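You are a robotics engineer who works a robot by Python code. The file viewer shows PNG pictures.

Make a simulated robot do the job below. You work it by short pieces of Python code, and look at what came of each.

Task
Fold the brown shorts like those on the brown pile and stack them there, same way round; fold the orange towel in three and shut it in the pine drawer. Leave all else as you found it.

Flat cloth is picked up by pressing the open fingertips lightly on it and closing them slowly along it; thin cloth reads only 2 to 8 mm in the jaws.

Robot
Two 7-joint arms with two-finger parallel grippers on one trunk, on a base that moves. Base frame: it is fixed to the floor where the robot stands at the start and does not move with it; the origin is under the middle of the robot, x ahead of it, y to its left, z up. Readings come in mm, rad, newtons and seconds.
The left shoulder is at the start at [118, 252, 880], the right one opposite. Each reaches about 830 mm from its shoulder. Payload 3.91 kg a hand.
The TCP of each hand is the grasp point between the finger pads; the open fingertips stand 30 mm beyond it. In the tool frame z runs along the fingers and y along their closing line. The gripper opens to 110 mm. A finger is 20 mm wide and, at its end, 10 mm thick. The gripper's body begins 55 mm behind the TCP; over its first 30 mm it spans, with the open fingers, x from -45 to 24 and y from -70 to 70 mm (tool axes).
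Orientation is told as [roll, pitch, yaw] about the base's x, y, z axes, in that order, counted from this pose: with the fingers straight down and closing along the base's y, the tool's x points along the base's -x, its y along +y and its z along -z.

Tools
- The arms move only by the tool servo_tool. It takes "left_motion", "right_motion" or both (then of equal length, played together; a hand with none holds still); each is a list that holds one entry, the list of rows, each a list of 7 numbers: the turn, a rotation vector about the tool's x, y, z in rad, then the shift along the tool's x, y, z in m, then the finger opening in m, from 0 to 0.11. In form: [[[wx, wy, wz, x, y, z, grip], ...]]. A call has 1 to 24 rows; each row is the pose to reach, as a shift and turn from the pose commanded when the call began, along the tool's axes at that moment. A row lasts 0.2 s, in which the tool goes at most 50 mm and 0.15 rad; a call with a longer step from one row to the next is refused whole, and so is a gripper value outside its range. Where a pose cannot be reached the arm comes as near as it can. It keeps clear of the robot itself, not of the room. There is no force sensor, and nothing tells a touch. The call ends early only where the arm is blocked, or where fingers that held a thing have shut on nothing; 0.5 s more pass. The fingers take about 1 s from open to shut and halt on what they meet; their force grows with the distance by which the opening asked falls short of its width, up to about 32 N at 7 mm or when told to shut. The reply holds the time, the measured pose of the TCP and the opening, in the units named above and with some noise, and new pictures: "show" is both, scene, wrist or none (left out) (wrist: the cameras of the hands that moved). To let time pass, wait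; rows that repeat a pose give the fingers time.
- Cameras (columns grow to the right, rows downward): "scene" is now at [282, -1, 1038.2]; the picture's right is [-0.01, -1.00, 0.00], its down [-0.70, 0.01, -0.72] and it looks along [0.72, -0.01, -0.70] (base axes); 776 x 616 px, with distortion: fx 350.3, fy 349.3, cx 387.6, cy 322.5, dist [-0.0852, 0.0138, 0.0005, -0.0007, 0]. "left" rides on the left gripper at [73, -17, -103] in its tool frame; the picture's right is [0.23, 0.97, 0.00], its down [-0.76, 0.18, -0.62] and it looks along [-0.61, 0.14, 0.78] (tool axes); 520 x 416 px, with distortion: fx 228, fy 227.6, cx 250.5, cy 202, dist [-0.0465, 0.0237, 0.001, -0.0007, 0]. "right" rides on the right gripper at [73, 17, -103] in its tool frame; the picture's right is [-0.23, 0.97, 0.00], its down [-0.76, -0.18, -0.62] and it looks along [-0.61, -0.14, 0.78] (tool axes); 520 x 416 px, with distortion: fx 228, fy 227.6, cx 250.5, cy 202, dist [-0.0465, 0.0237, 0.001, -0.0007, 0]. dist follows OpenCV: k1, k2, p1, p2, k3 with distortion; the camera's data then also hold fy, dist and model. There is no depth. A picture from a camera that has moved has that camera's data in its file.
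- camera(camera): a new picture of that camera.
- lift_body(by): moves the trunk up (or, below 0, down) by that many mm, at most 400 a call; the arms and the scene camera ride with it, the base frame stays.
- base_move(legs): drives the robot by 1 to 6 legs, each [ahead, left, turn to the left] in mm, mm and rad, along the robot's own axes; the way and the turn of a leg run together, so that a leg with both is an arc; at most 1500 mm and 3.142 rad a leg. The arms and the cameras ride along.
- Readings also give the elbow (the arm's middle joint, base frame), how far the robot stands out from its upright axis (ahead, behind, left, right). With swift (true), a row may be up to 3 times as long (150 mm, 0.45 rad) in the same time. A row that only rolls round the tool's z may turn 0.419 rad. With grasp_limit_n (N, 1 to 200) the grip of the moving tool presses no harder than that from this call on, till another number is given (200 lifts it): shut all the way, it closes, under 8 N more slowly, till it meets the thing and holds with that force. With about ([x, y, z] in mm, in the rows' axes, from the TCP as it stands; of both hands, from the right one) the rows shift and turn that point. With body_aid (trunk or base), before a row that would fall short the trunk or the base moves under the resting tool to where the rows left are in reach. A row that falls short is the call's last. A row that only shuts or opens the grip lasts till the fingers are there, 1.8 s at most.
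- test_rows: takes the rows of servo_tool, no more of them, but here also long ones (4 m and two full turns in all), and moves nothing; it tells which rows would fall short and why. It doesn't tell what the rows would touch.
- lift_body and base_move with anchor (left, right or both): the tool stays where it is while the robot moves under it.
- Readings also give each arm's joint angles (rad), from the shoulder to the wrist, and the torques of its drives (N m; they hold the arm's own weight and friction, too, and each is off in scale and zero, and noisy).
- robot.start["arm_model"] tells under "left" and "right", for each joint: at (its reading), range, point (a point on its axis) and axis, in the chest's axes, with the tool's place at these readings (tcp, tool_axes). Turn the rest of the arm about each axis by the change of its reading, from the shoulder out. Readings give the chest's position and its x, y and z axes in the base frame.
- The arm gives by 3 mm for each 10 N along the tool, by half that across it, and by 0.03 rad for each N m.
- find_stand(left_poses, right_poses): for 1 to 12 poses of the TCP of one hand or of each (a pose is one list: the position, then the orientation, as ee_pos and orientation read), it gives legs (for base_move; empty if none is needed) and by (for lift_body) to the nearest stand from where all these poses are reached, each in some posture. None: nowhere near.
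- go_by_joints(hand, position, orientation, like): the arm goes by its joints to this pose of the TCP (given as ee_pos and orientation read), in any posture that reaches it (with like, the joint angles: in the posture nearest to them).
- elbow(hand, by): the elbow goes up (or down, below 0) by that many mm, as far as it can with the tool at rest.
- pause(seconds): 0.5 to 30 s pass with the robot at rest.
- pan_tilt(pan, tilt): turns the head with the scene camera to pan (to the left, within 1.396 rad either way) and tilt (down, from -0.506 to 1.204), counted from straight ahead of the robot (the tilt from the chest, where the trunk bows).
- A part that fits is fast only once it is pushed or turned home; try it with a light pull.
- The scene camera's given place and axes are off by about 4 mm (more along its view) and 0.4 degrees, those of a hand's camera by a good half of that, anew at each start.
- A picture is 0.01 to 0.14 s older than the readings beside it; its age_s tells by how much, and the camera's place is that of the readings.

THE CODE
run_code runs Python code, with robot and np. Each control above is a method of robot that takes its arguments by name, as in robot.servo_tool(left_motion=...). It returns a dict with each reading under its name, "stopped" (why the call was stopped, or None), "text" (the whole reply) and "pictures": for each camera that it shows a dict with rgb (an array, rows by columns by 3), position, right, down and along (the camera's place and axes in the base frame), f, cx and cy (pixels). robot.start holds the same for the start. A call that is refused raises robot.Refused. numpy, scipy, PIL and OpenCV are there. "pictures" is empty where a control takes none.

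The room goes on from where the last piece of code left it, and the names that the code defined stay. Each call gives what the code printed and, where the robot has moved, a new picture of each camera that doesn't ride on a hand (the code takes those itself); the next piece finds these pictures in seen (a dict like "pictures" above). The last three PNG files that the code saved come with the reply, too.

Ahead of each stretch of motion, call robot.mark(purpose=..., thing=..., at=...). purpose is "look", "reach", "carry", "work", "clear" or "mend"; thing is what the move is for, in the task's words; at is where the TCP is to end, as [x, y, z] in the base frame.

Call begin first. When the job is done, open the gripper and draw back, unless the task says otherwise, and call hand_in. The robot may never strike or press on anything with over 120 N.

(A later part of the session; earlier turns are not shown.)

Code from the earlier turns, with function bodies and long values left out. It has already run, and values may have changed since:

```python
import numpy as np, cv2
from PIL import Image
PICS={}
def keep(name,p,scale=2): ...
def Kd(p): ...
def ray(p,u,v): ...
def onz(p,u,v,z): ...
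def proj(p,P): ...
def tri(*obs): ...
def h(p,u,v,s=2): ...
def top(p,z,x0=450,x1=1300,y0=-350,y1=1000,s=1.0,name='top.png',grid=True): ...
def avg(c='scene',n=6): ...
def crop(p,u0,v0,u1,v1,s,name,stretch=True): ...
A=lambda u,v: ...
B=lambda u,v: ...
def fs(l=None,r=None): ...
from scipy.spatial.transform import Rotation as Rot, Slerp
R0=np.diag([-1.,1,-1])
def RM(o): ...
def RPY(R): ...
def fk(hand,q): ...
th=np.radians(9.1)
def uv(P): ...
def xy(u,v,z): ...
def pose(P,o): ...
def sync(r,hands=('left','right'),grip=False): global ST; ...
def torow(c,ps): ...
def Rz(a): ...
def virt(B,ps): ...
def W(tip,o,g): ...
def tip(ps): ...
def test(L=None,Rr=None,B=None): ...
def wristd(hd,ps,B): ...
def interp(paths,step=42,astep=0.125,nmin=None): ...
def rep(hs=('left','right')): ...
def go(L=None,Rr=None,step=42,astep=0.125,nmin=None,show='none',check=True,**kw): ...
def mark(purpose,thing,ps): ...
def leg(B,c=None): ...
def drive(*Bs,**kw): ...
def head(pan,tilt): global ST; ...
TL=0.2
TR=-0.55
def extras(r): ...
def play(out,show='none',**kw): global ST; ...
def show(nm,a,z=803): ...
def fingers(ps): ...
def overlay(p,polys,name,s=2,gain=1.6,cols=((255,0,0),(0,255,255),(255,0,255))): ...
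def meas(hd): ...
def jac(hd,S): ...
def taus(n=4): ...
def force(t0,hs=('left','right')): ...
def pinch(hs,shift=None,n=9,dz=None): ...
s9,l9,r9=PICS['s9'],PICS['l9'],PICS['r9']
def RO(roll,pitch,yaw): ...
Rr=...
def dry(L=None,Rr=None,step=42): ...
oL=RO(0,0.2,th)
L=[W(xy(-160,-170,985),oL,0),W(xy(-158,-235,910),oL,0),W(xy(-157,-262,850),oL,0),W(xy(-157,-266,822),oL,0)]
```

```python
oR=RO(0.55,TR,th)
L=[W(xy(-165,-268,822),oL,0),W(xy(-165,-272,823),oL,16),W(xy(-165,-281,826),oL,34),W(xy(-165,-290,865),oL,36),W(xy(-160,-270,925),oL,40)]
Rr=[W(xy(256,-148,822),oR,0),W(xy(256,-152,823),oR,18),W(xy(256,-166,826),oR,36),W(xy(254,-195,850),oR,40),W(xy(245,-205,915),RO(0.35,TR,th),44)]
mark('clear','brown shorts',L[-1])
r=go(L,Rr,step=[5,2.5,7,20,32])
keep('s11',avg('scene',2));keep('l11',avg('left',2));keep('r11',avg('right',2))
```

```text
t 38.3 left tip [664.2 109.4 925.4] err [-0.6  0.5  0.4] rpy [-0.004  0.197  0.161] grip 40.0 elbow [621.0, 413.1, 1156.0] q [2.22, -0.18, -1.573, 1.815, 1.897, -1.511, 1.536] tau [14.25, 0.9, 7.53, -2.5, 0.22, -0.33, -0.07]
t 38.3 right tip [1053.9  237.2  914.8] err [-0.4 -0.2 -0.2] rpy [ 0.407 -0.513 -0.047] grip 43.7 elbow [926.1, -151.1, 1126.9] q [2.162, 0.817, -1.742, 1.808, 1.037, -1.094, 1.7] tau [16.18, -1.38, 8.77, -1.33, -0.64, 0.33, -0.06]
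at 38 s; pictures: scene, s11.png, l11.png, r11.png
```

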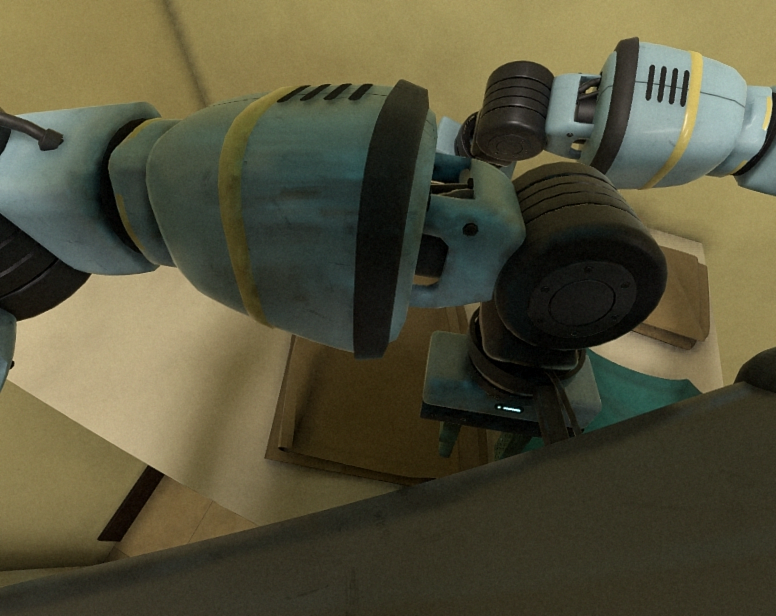

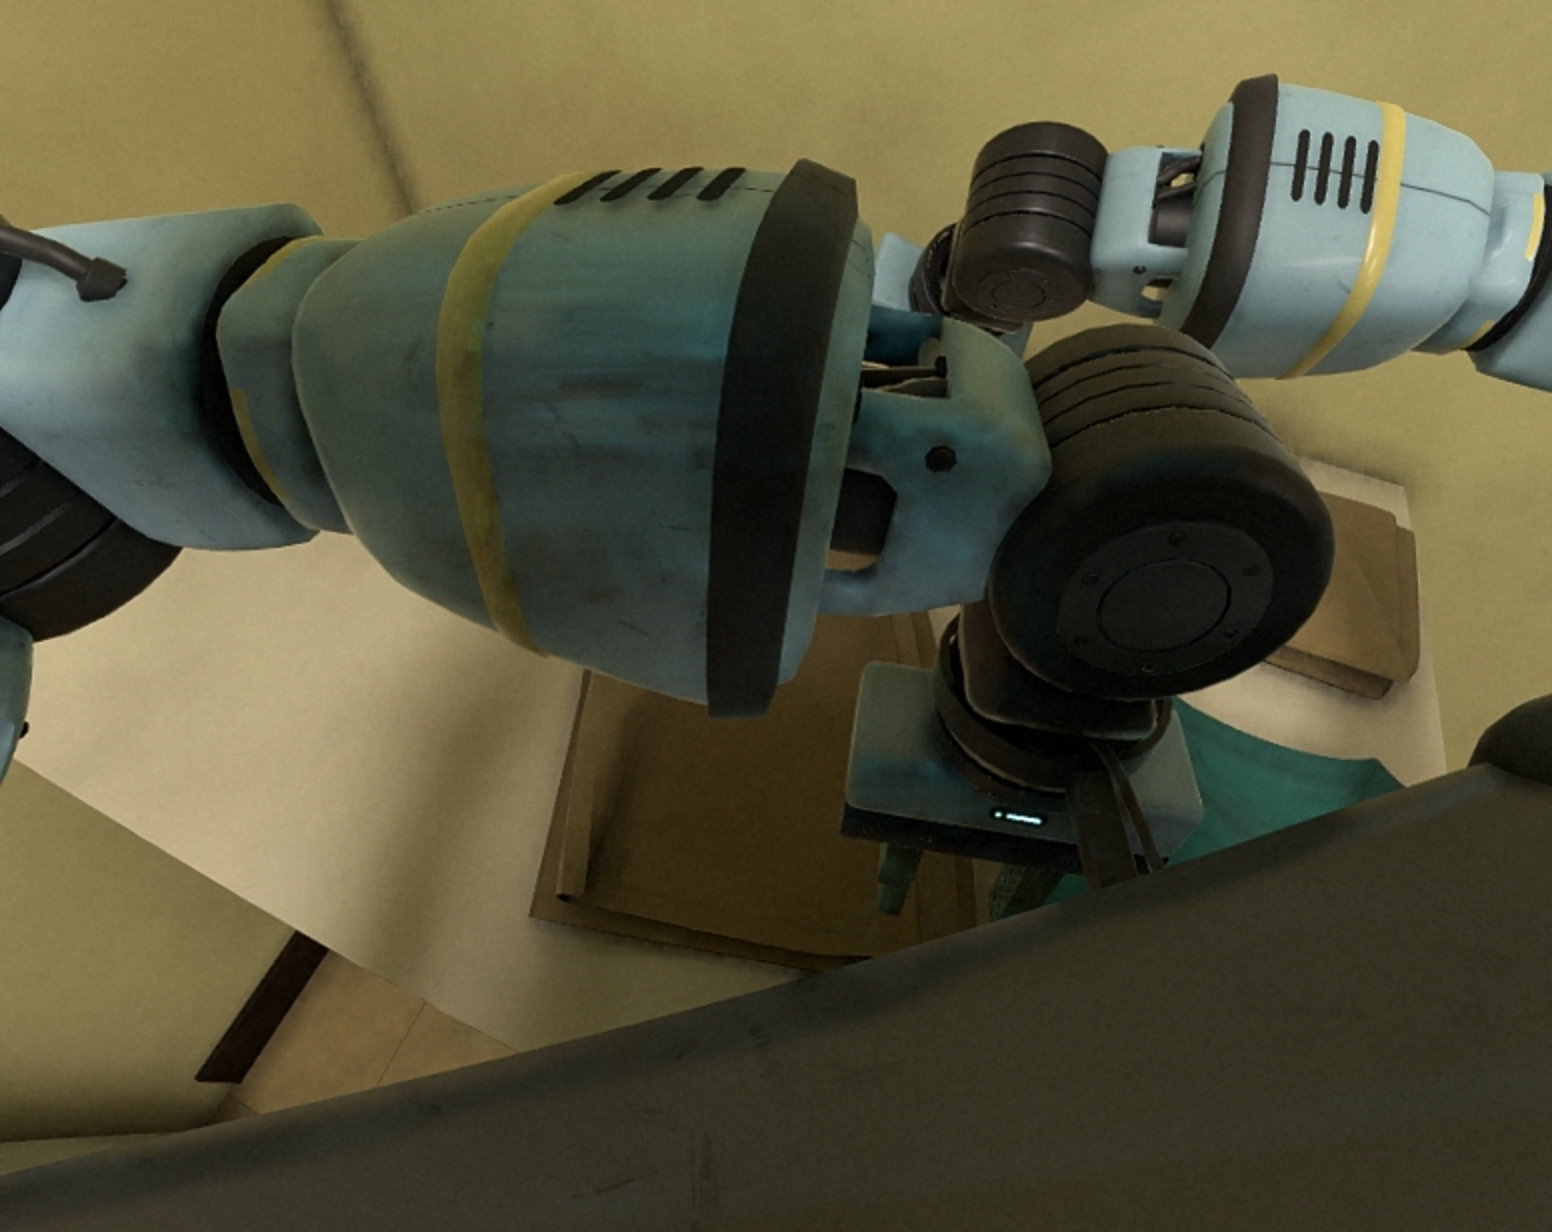

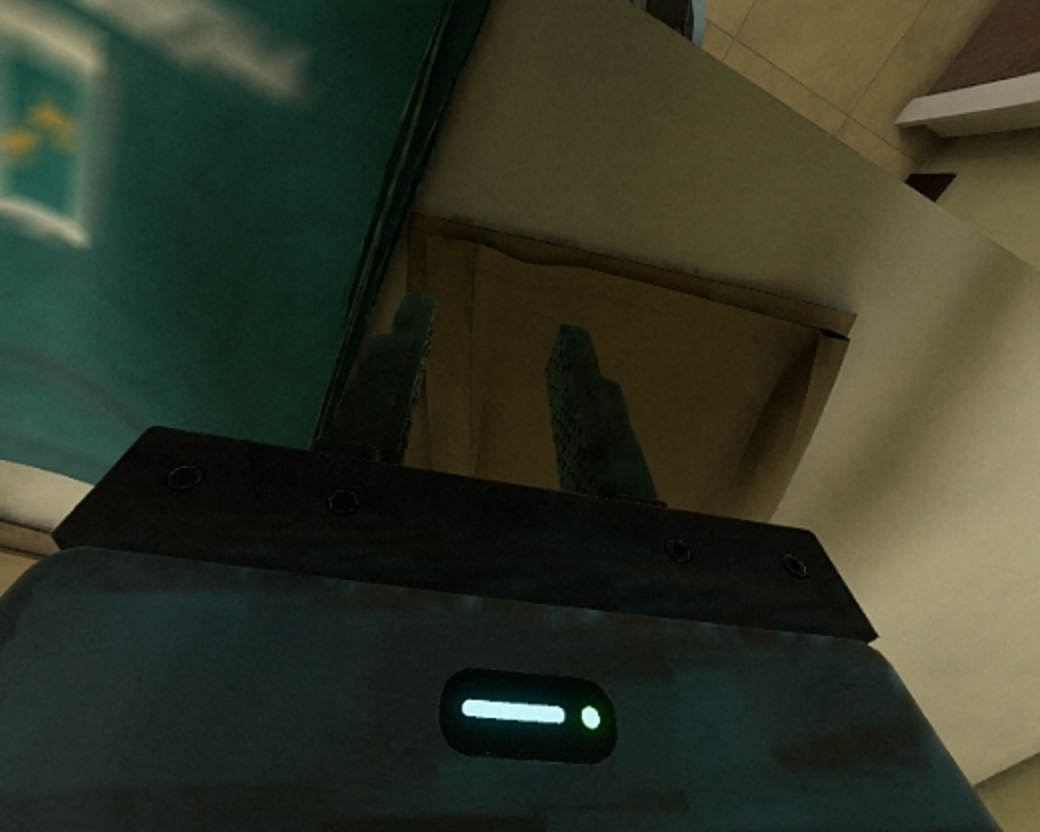

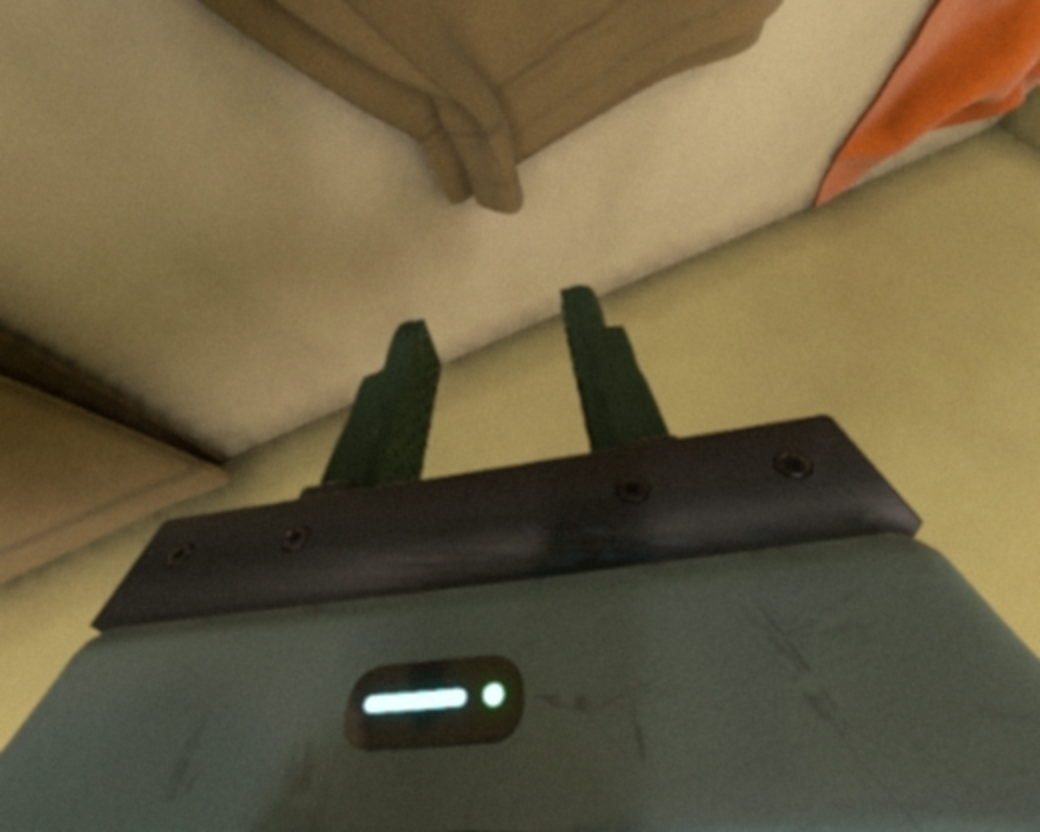

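```python
r11=PICS['r11']=avg('right',10);l11=PICS['l11']=avg('left',10)
crop(r11,80,0,400,130,4,'a.png')
crop(l11,180,90,440,270,5,'b.png')
```

```text
at 38 s; pictures: a.png, b.png
```

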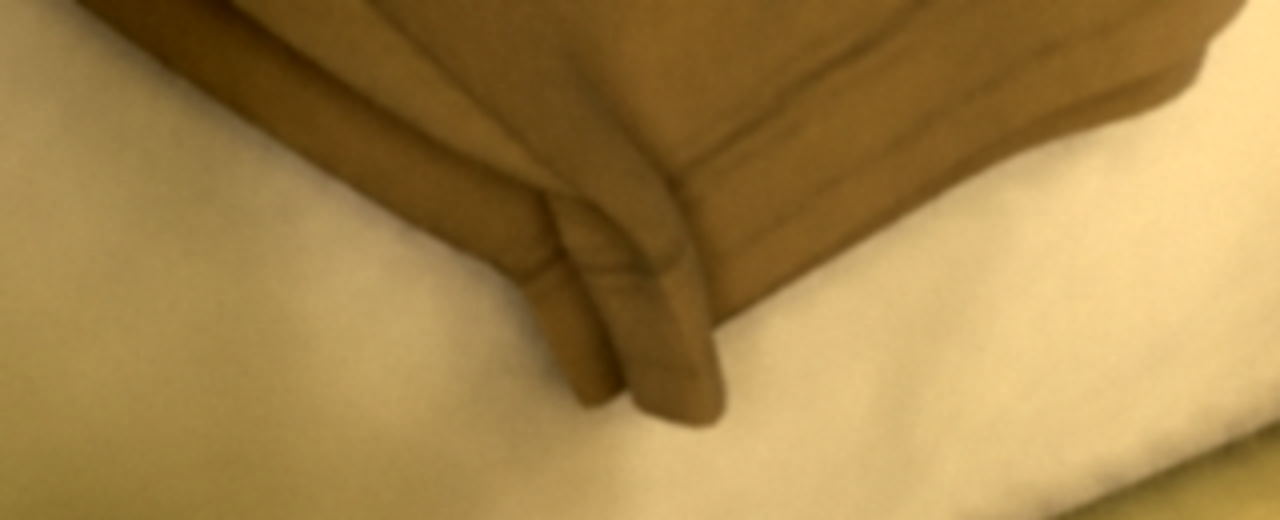

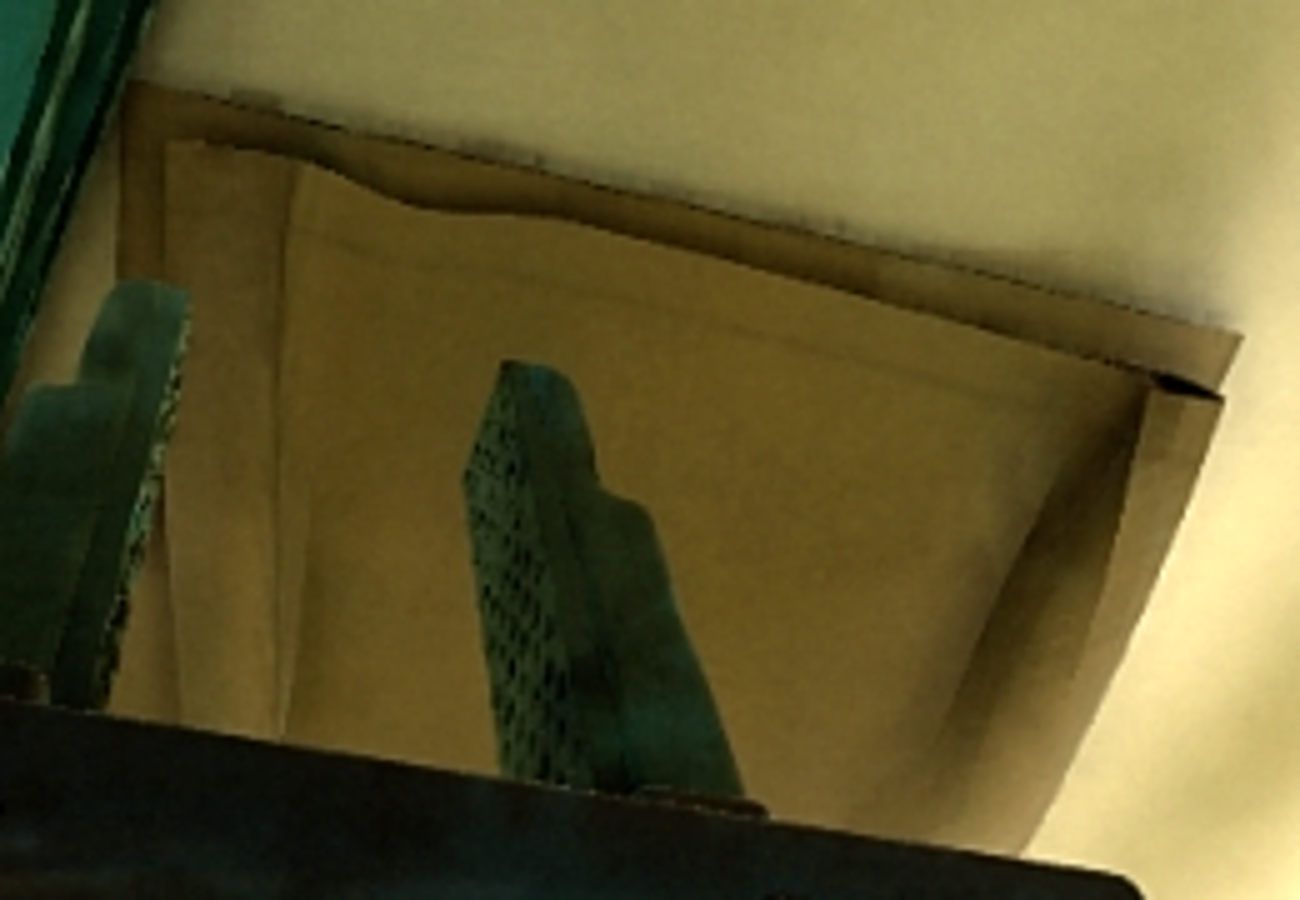

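```python
s10=PICS['s10']
top(s9,830,x0=880,x1=1300,y0=-320,y1=150,s=2.5,name='a.png');
top(s10,830,x0=880,x1=1300,y0=-320,y1=150,s=2.5,name='b.png');
crop(s9,510,180,730,360,6,'c.png')
for nm,a in [('BL',[h(s9,1100,385),A(285,135),B(205,88)]),('FL',[h(s9,1069,570),A(178,555),B(135,340)]),('FR',[h(s9,1403,683),A(1168,738),B(1295,360)]),('hemR',[h(s10,1394,513),A(1172,378),B(1190,153)]),('low hemR',[h(s10,1412,531),A(1230,415),B(1248,188)])]: print(nm,tri(*a))
```

```text
BL (array([1238.626,   53.264,  824.894]), [3.4, 2.3, 2.3])
FL (array([974.144,  56.96 , 829.665]), [3.5, 1.5, 2.1])
FR (array([ 960.977, -213.023,  828.868]), [0.8, 2.0, 1.3])
hemR (array([1161.231, -232.889,  825.363]), [2.5, 3.4, 1.1])
low hemR (array([1150.508, -250.358,  820.137]), [2.7, 2.4, 2.4])
at 38 s; pictures: a.png, b.png, c.png
```

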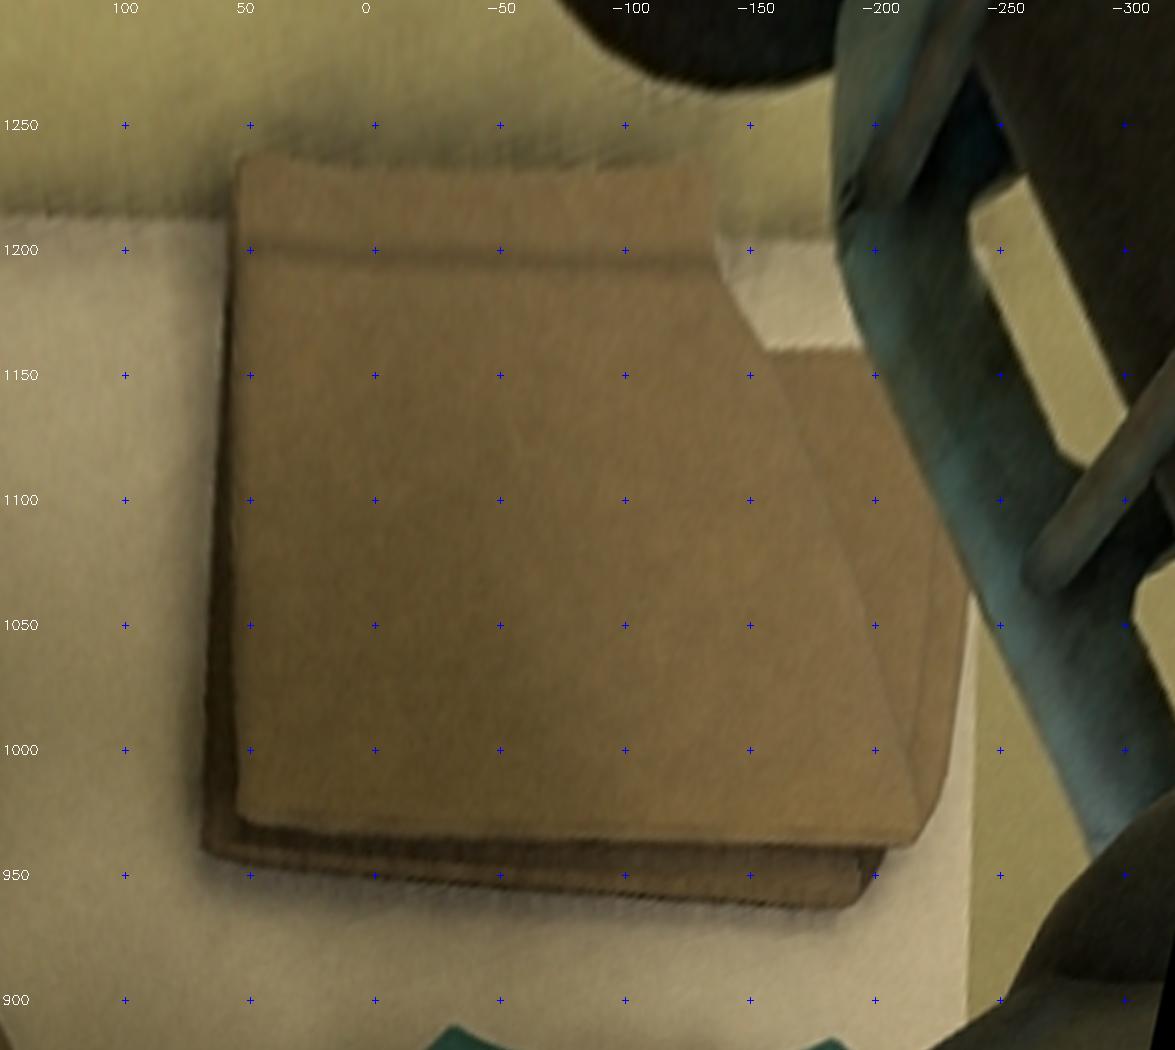

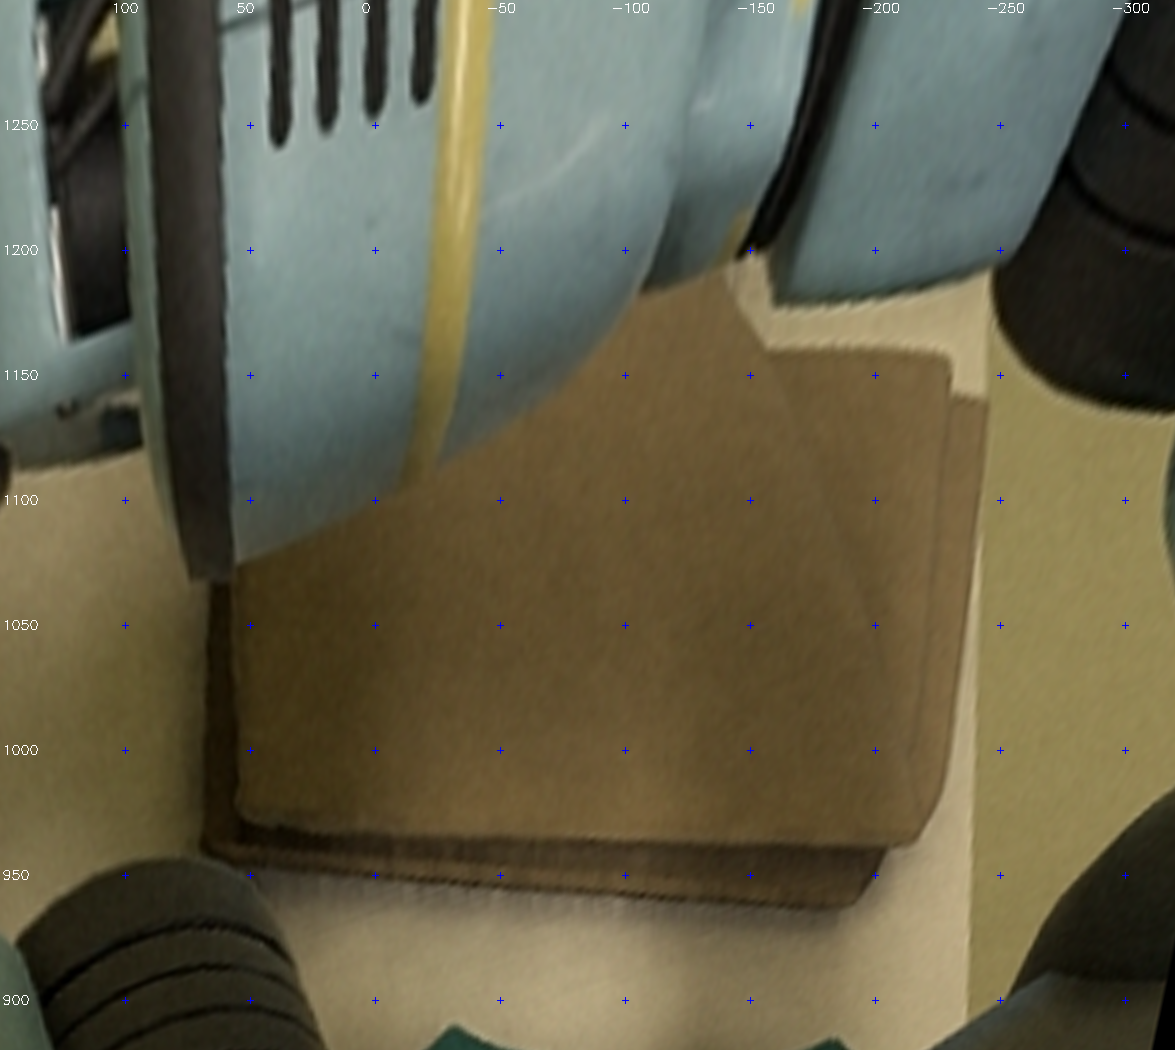

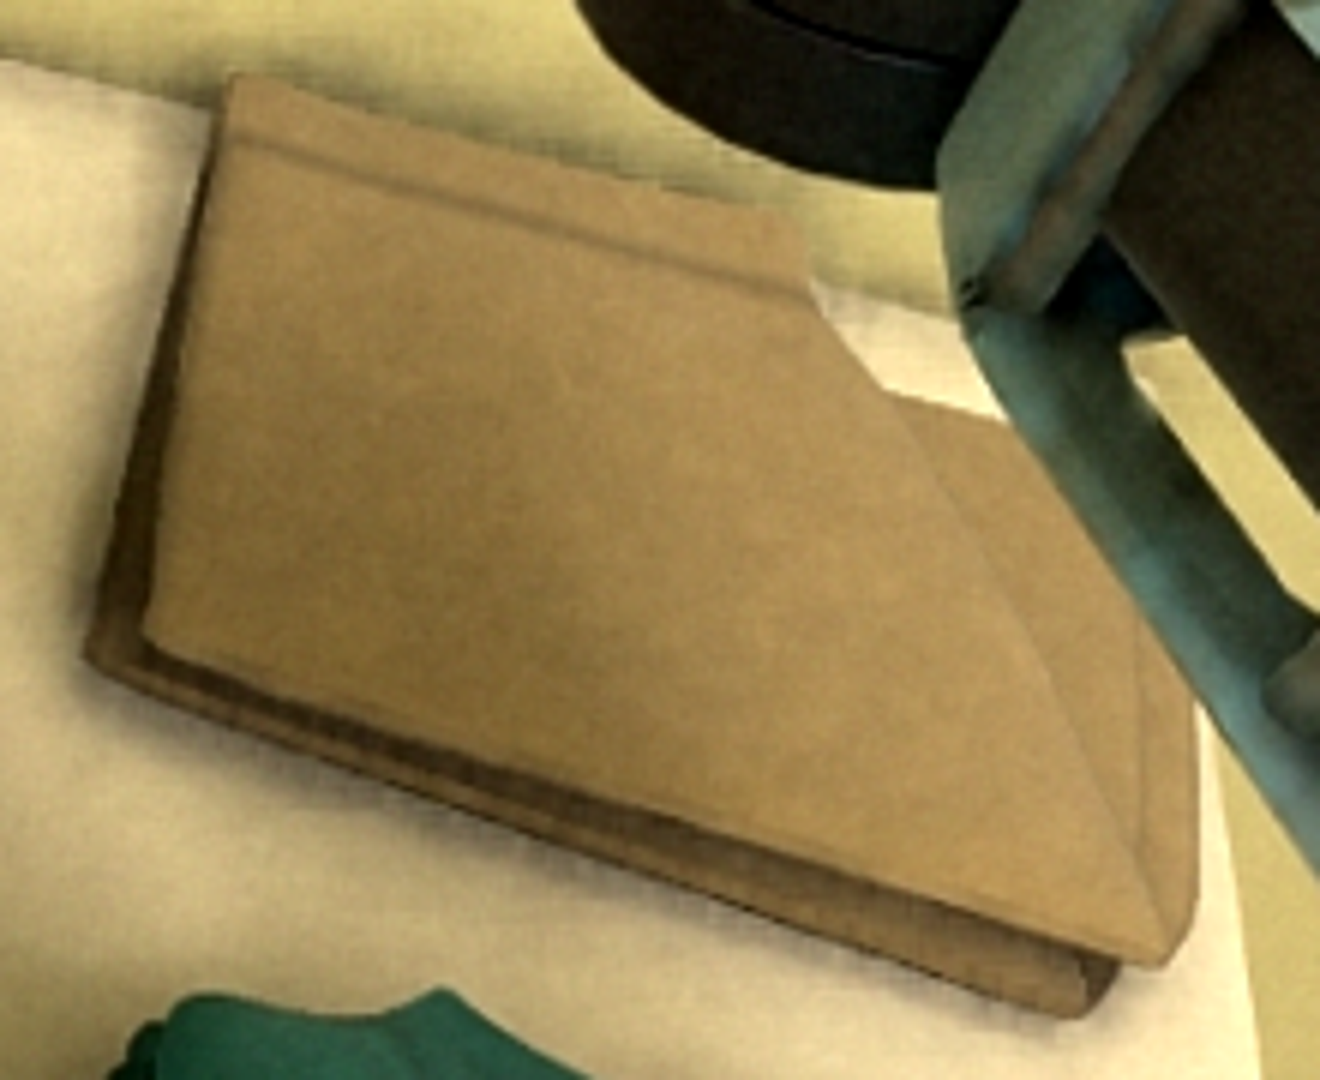

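```python
B2=(385,215,0.12)
oL2=RM([0,0,th-np.pi/2]);oR2=RM([0,0,th+np.pi/2])
hl=W(xy(27,45,945),oL2,90);hr=W(xy(27,-315,945),oR2,90)
print(test([hl,W(xy(27,-28,808),oL2,90)],[hr,W(xy(27,-243,808),oR2,90)],B2))
mark('reach','brown shorts',hl)
r=go([virt(B2,hl)],[virt(B2,hr)],step=45,astep=0.14)
if r:
    r=drive(B2)
    head(0,1.0)
    keep('s12',avg('scene',4));keep('l12',avg('left',3));keep('r12',avg('right',3))
```

```text
every row is in reach
t 42.2 left tip [655.  457.4 945.7] err [-0.4  0.5  0.7] rpy [-0.004 -0.004 -0.927] grip 90.3 elbow [398.1, 627.1, 1132.8] q [2.152, 0.78, -1.491, 2.054, 1.686, -1.662, -0.25] tau [16.06, -0.54, 7.1, -1.72, -0.06, -0.37, 0.04]
t 42.2 right tip [870.8 168.8 944.8] err [-0.  -0.  -0.2] rpy [ 0.    -0.003  2.211] grip 89.5 elbow [921.1, -136.0, 1180.0] q [2.36, 0.757, -1.749, 2.005, 1.768, -1.501, -0.386] tau [14.35, -1.9, 7.83, -2.37, -0.09, -0.02, -0.06]
base [385.1, 220.4, 0.114] dt 2.3 None [] chest [433.8, 224.4, 1121.1] out [520.0, 300.0, 530.0, 520.0]
t 44.5 left tip [799.8 446.9 945.1] err [0. 0. 0.] rpy [-0.003 -0.003 -1.417] grip 90.3 elbow [654.1, 717.1, 1133.1] q [2.152, 0.78, -1.491, 2.056, 1.686, -1.662, -0.248] tau [15.58, -0.2, 7.55, -2.18, -0.04, -0.27, -0.01]
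t 44.5 right tip [854.5  90.7 944.6] err [0. 0. 0.] rpy [ 0.    -0.004  1.719] grip 89.5 elbow [753.8, -202.0, 1180.2] q [2.36, 0.757, -1.749, 2.005, 1.768, -1.499, -0.384] tau [14.87, -1.91, 7.89, -2.05, -0.15, -0.11, -0.1]
at 46 s; pictures: scene, s12.png, l12.png, r12.png
```

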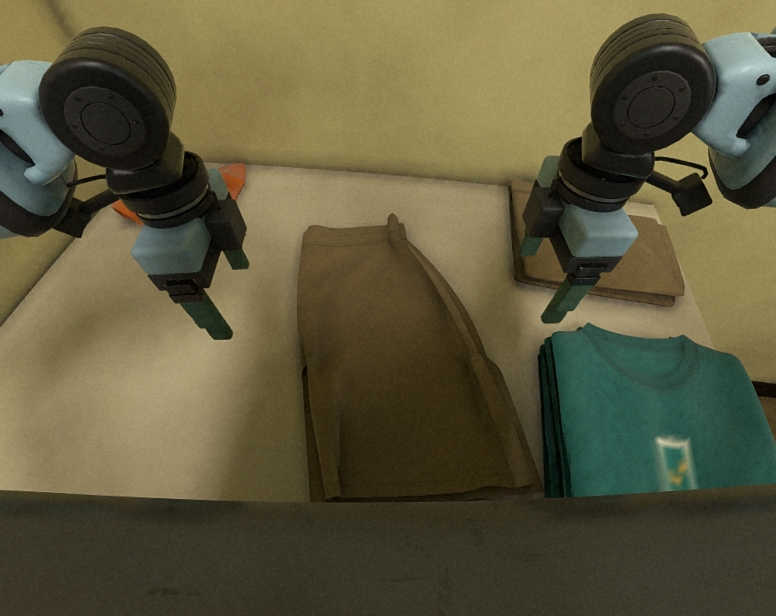

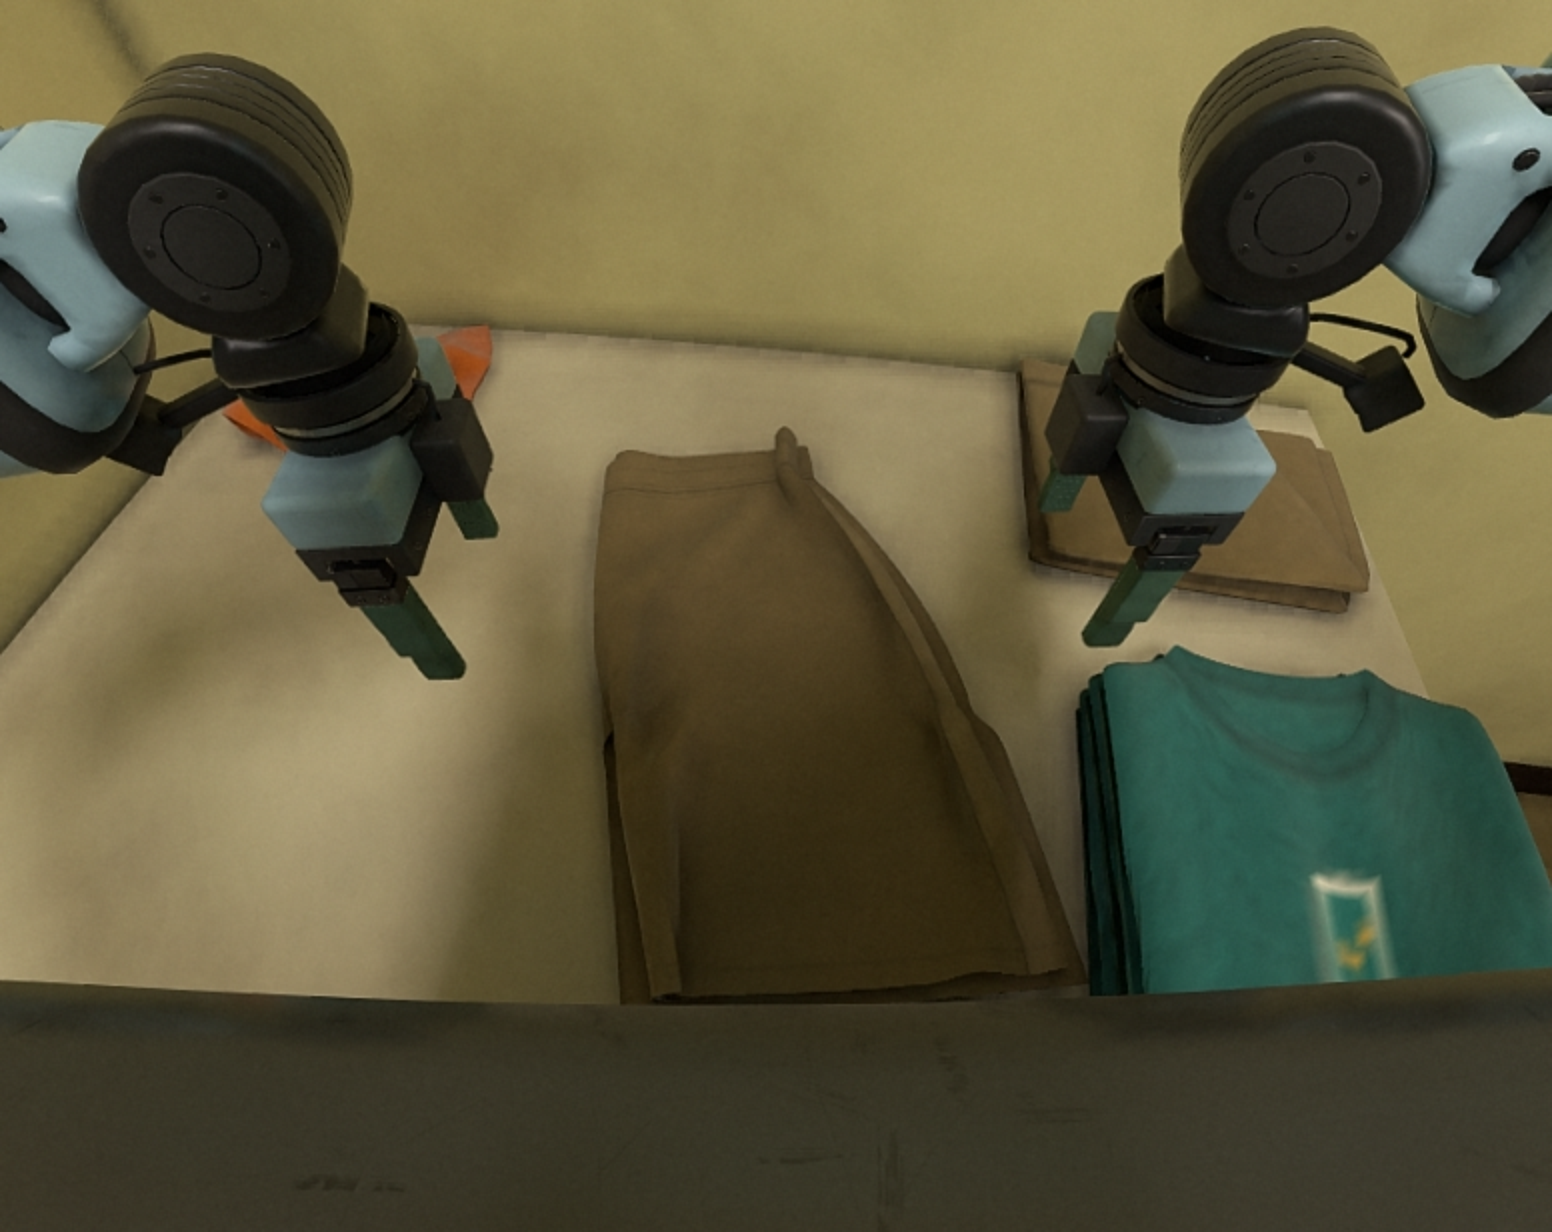

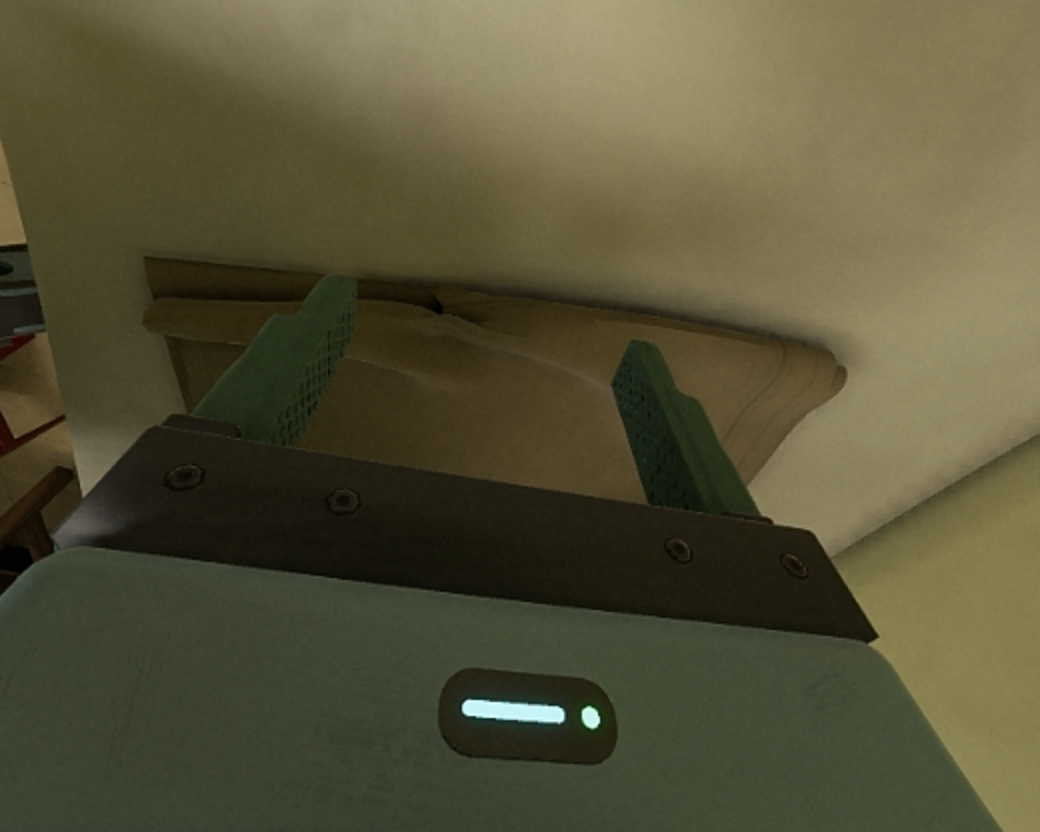

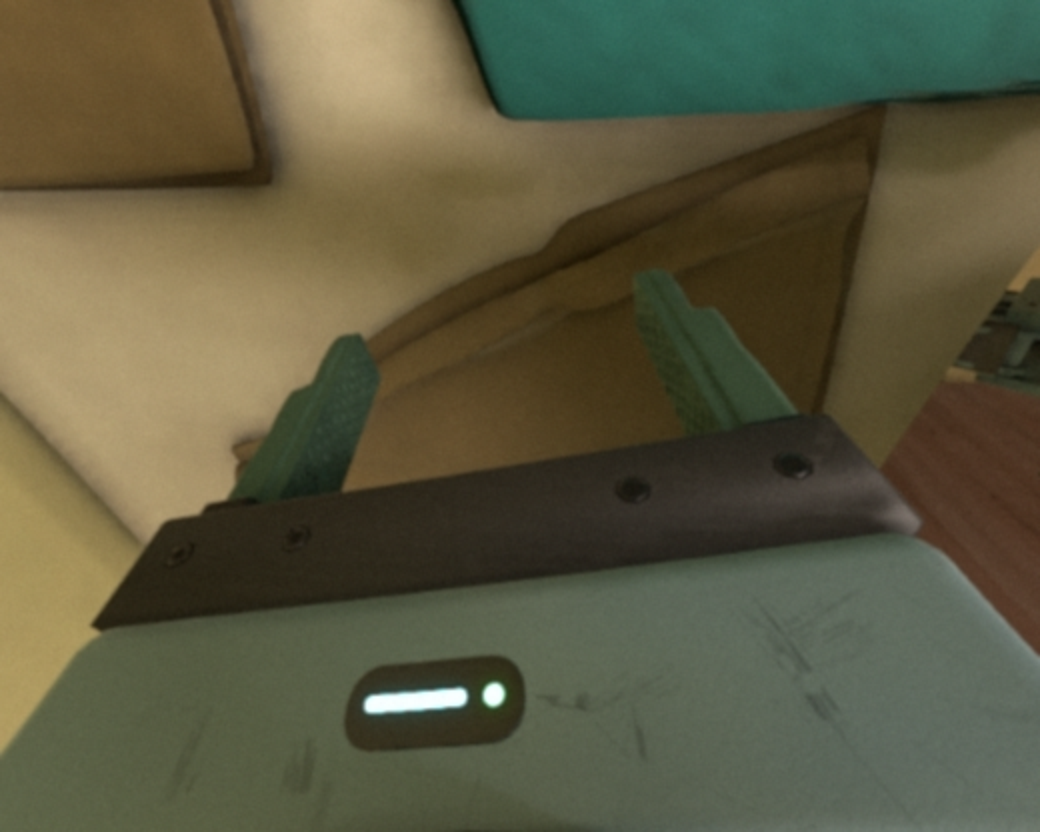

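```python
s12,l12,r12=PICS['s12'],PICS['l12'],PICS['r12']
def brighten(p,g=1.7): q=dict(p);q['rgb']=(255*(p['rgb']/255.)**(1/g)).astype('u1');return q
im=top(brighten(s12),810,x0=560,x1=1160,y0=0,y1=520,s=2,name=None)
pl=W(xy(27,-30,810),oL2,90);pr=W(xy(27,-232,810),oR2,90)
for ps in(pl,pr):
    for P in fingers(ps): cv2.polylines(im,[np.c_[(520-P[:,1])*2,(1160-P[:,0])*2].round().astype('i4')],True,(255,0,0),1)
Image.fromarray(im).save('top.png')
overlay(l12,[fingers(pl)],'a.png');overlay(r12,[fingers(pr)],'b.png')
```

```text
at 46 s; pictures: top.png, a.png, b.png
```

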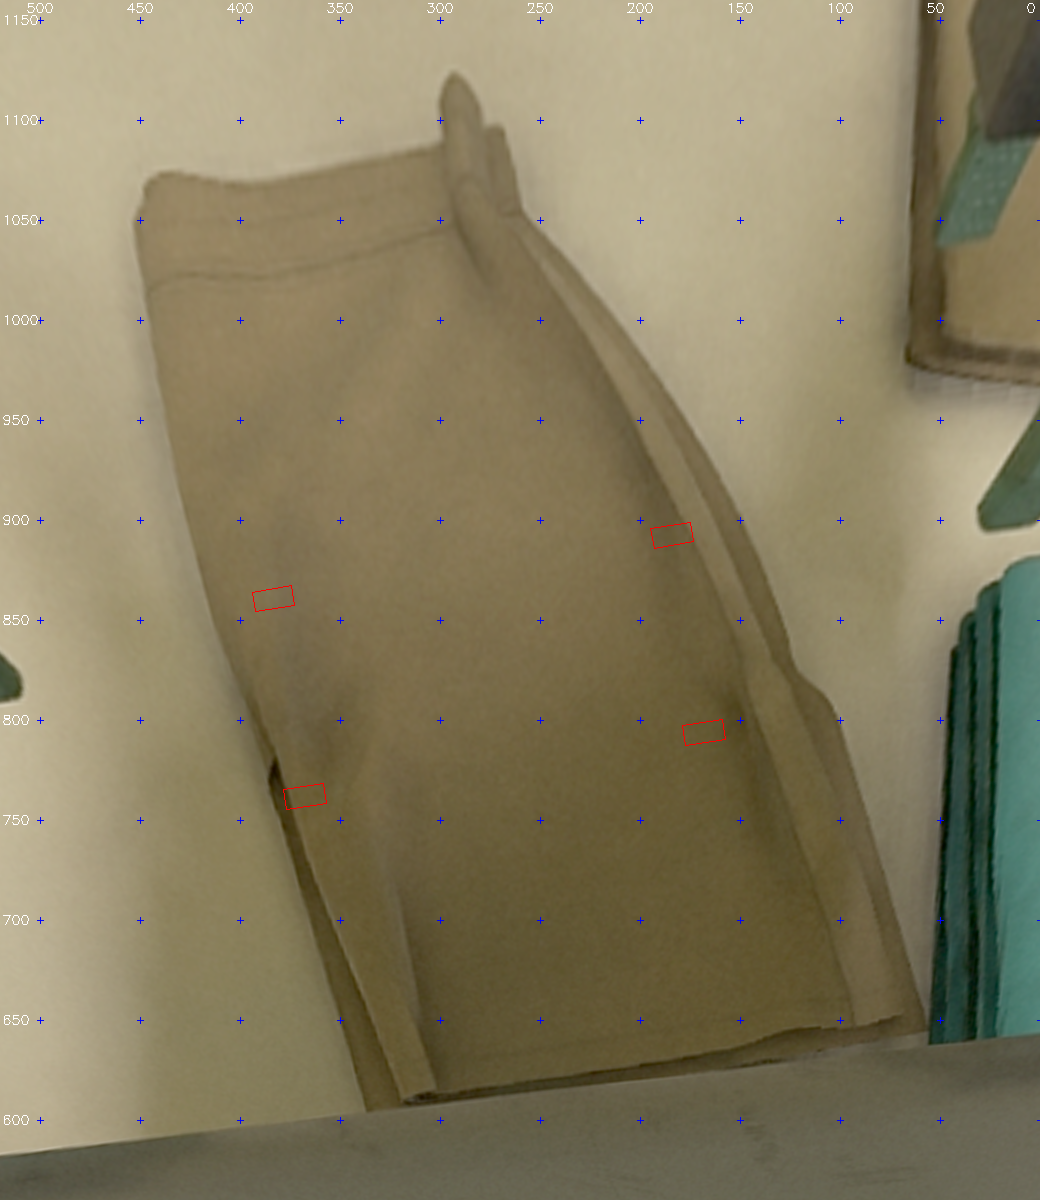

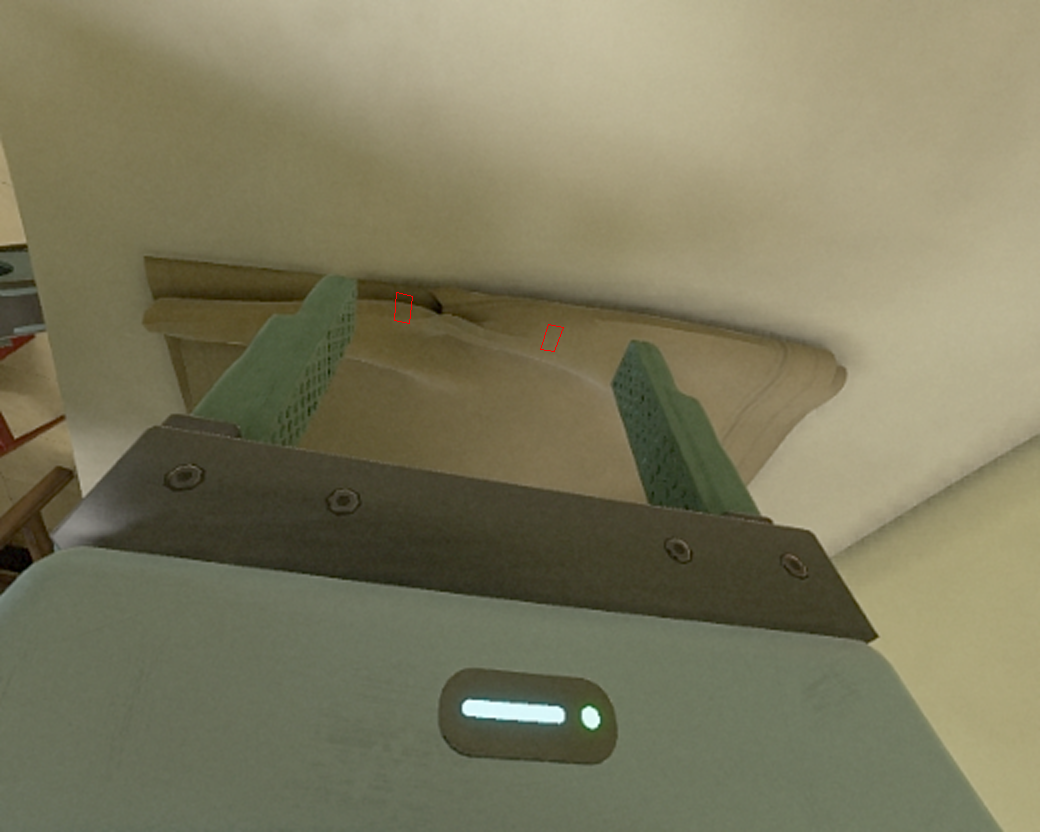

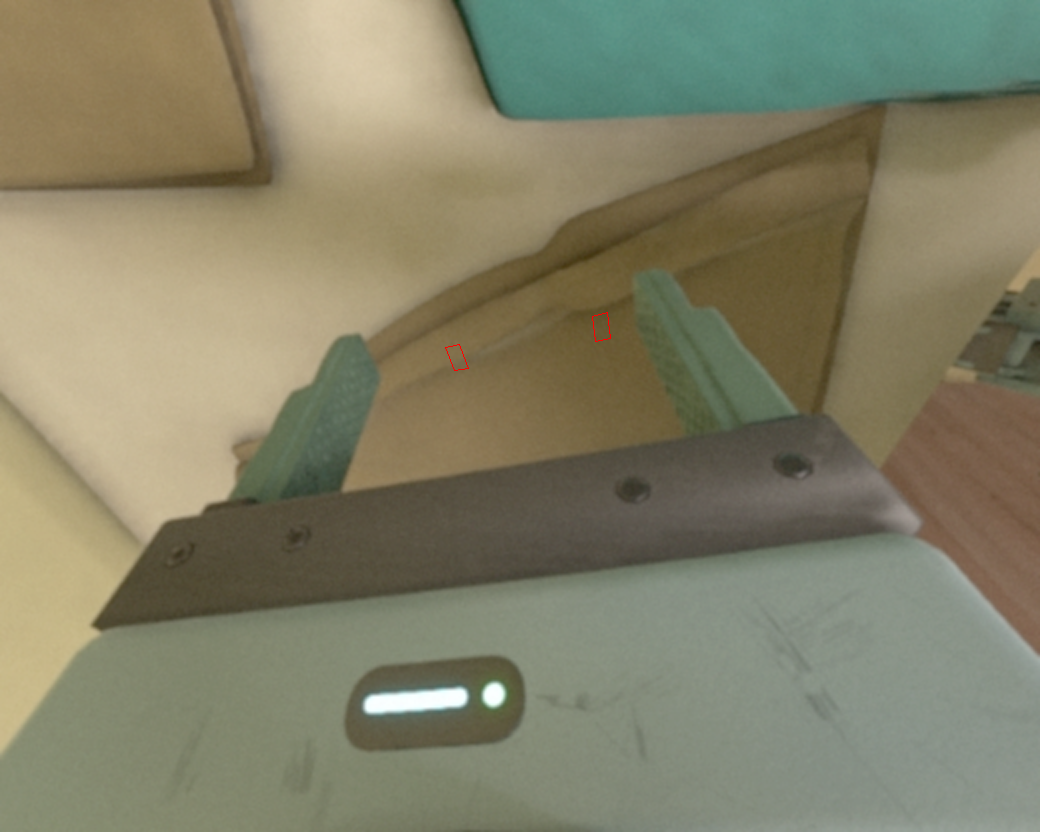

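```python
UF=27;VL=-38;VR=-230
L=[W(xy(UF,-20,880),oL2,90),W(xy(UF,VL,825),oL2,90),W(xy(UF,VL,803.5),oL2,90)]
Rr=[W(xy(UF,-248,880),oR2,90),W(xy(UF,VR,825),oR2,90),W(xy(UF,VR,802),oR2,90)]
mark('reach','brown shorts',L[-1])
r=go(L,Rr,step=[40,25,8])
keep('l13',avg('left',3));keep('r13',avg('right',3))
```

```text
t 47.5 left tip [812.8 367.4 807.3] err [ 0.  -0.3  3.8] rpy [ 0.005  0.    -1.412] grip 90.3 elbow [702.0, 653.0, 1064.0] q [1.925, 0.534, -1.655, 1.934, 1.388, -1.466, -0.112] tau [14.6, 0.68, 5.44, -0.39, -0.16, 0.01, 0.04]
t 47.5 right tip [842.6 178.2 803.3] err [-0.5 -0.1  1.3] rpy [-0.002 -0.002  1.726] grip 89.5 elbow [800.9, -115.0, 1112.2] q [2.107, 0.475, -1.876, 1.885, 1.504, -1.283, -0.197] tau [15.42, -0.82, 7.15, -0.48, -0.02, -0.06, -0.11]
at 48 s; pictures: scene, l13.png, r13.png
```

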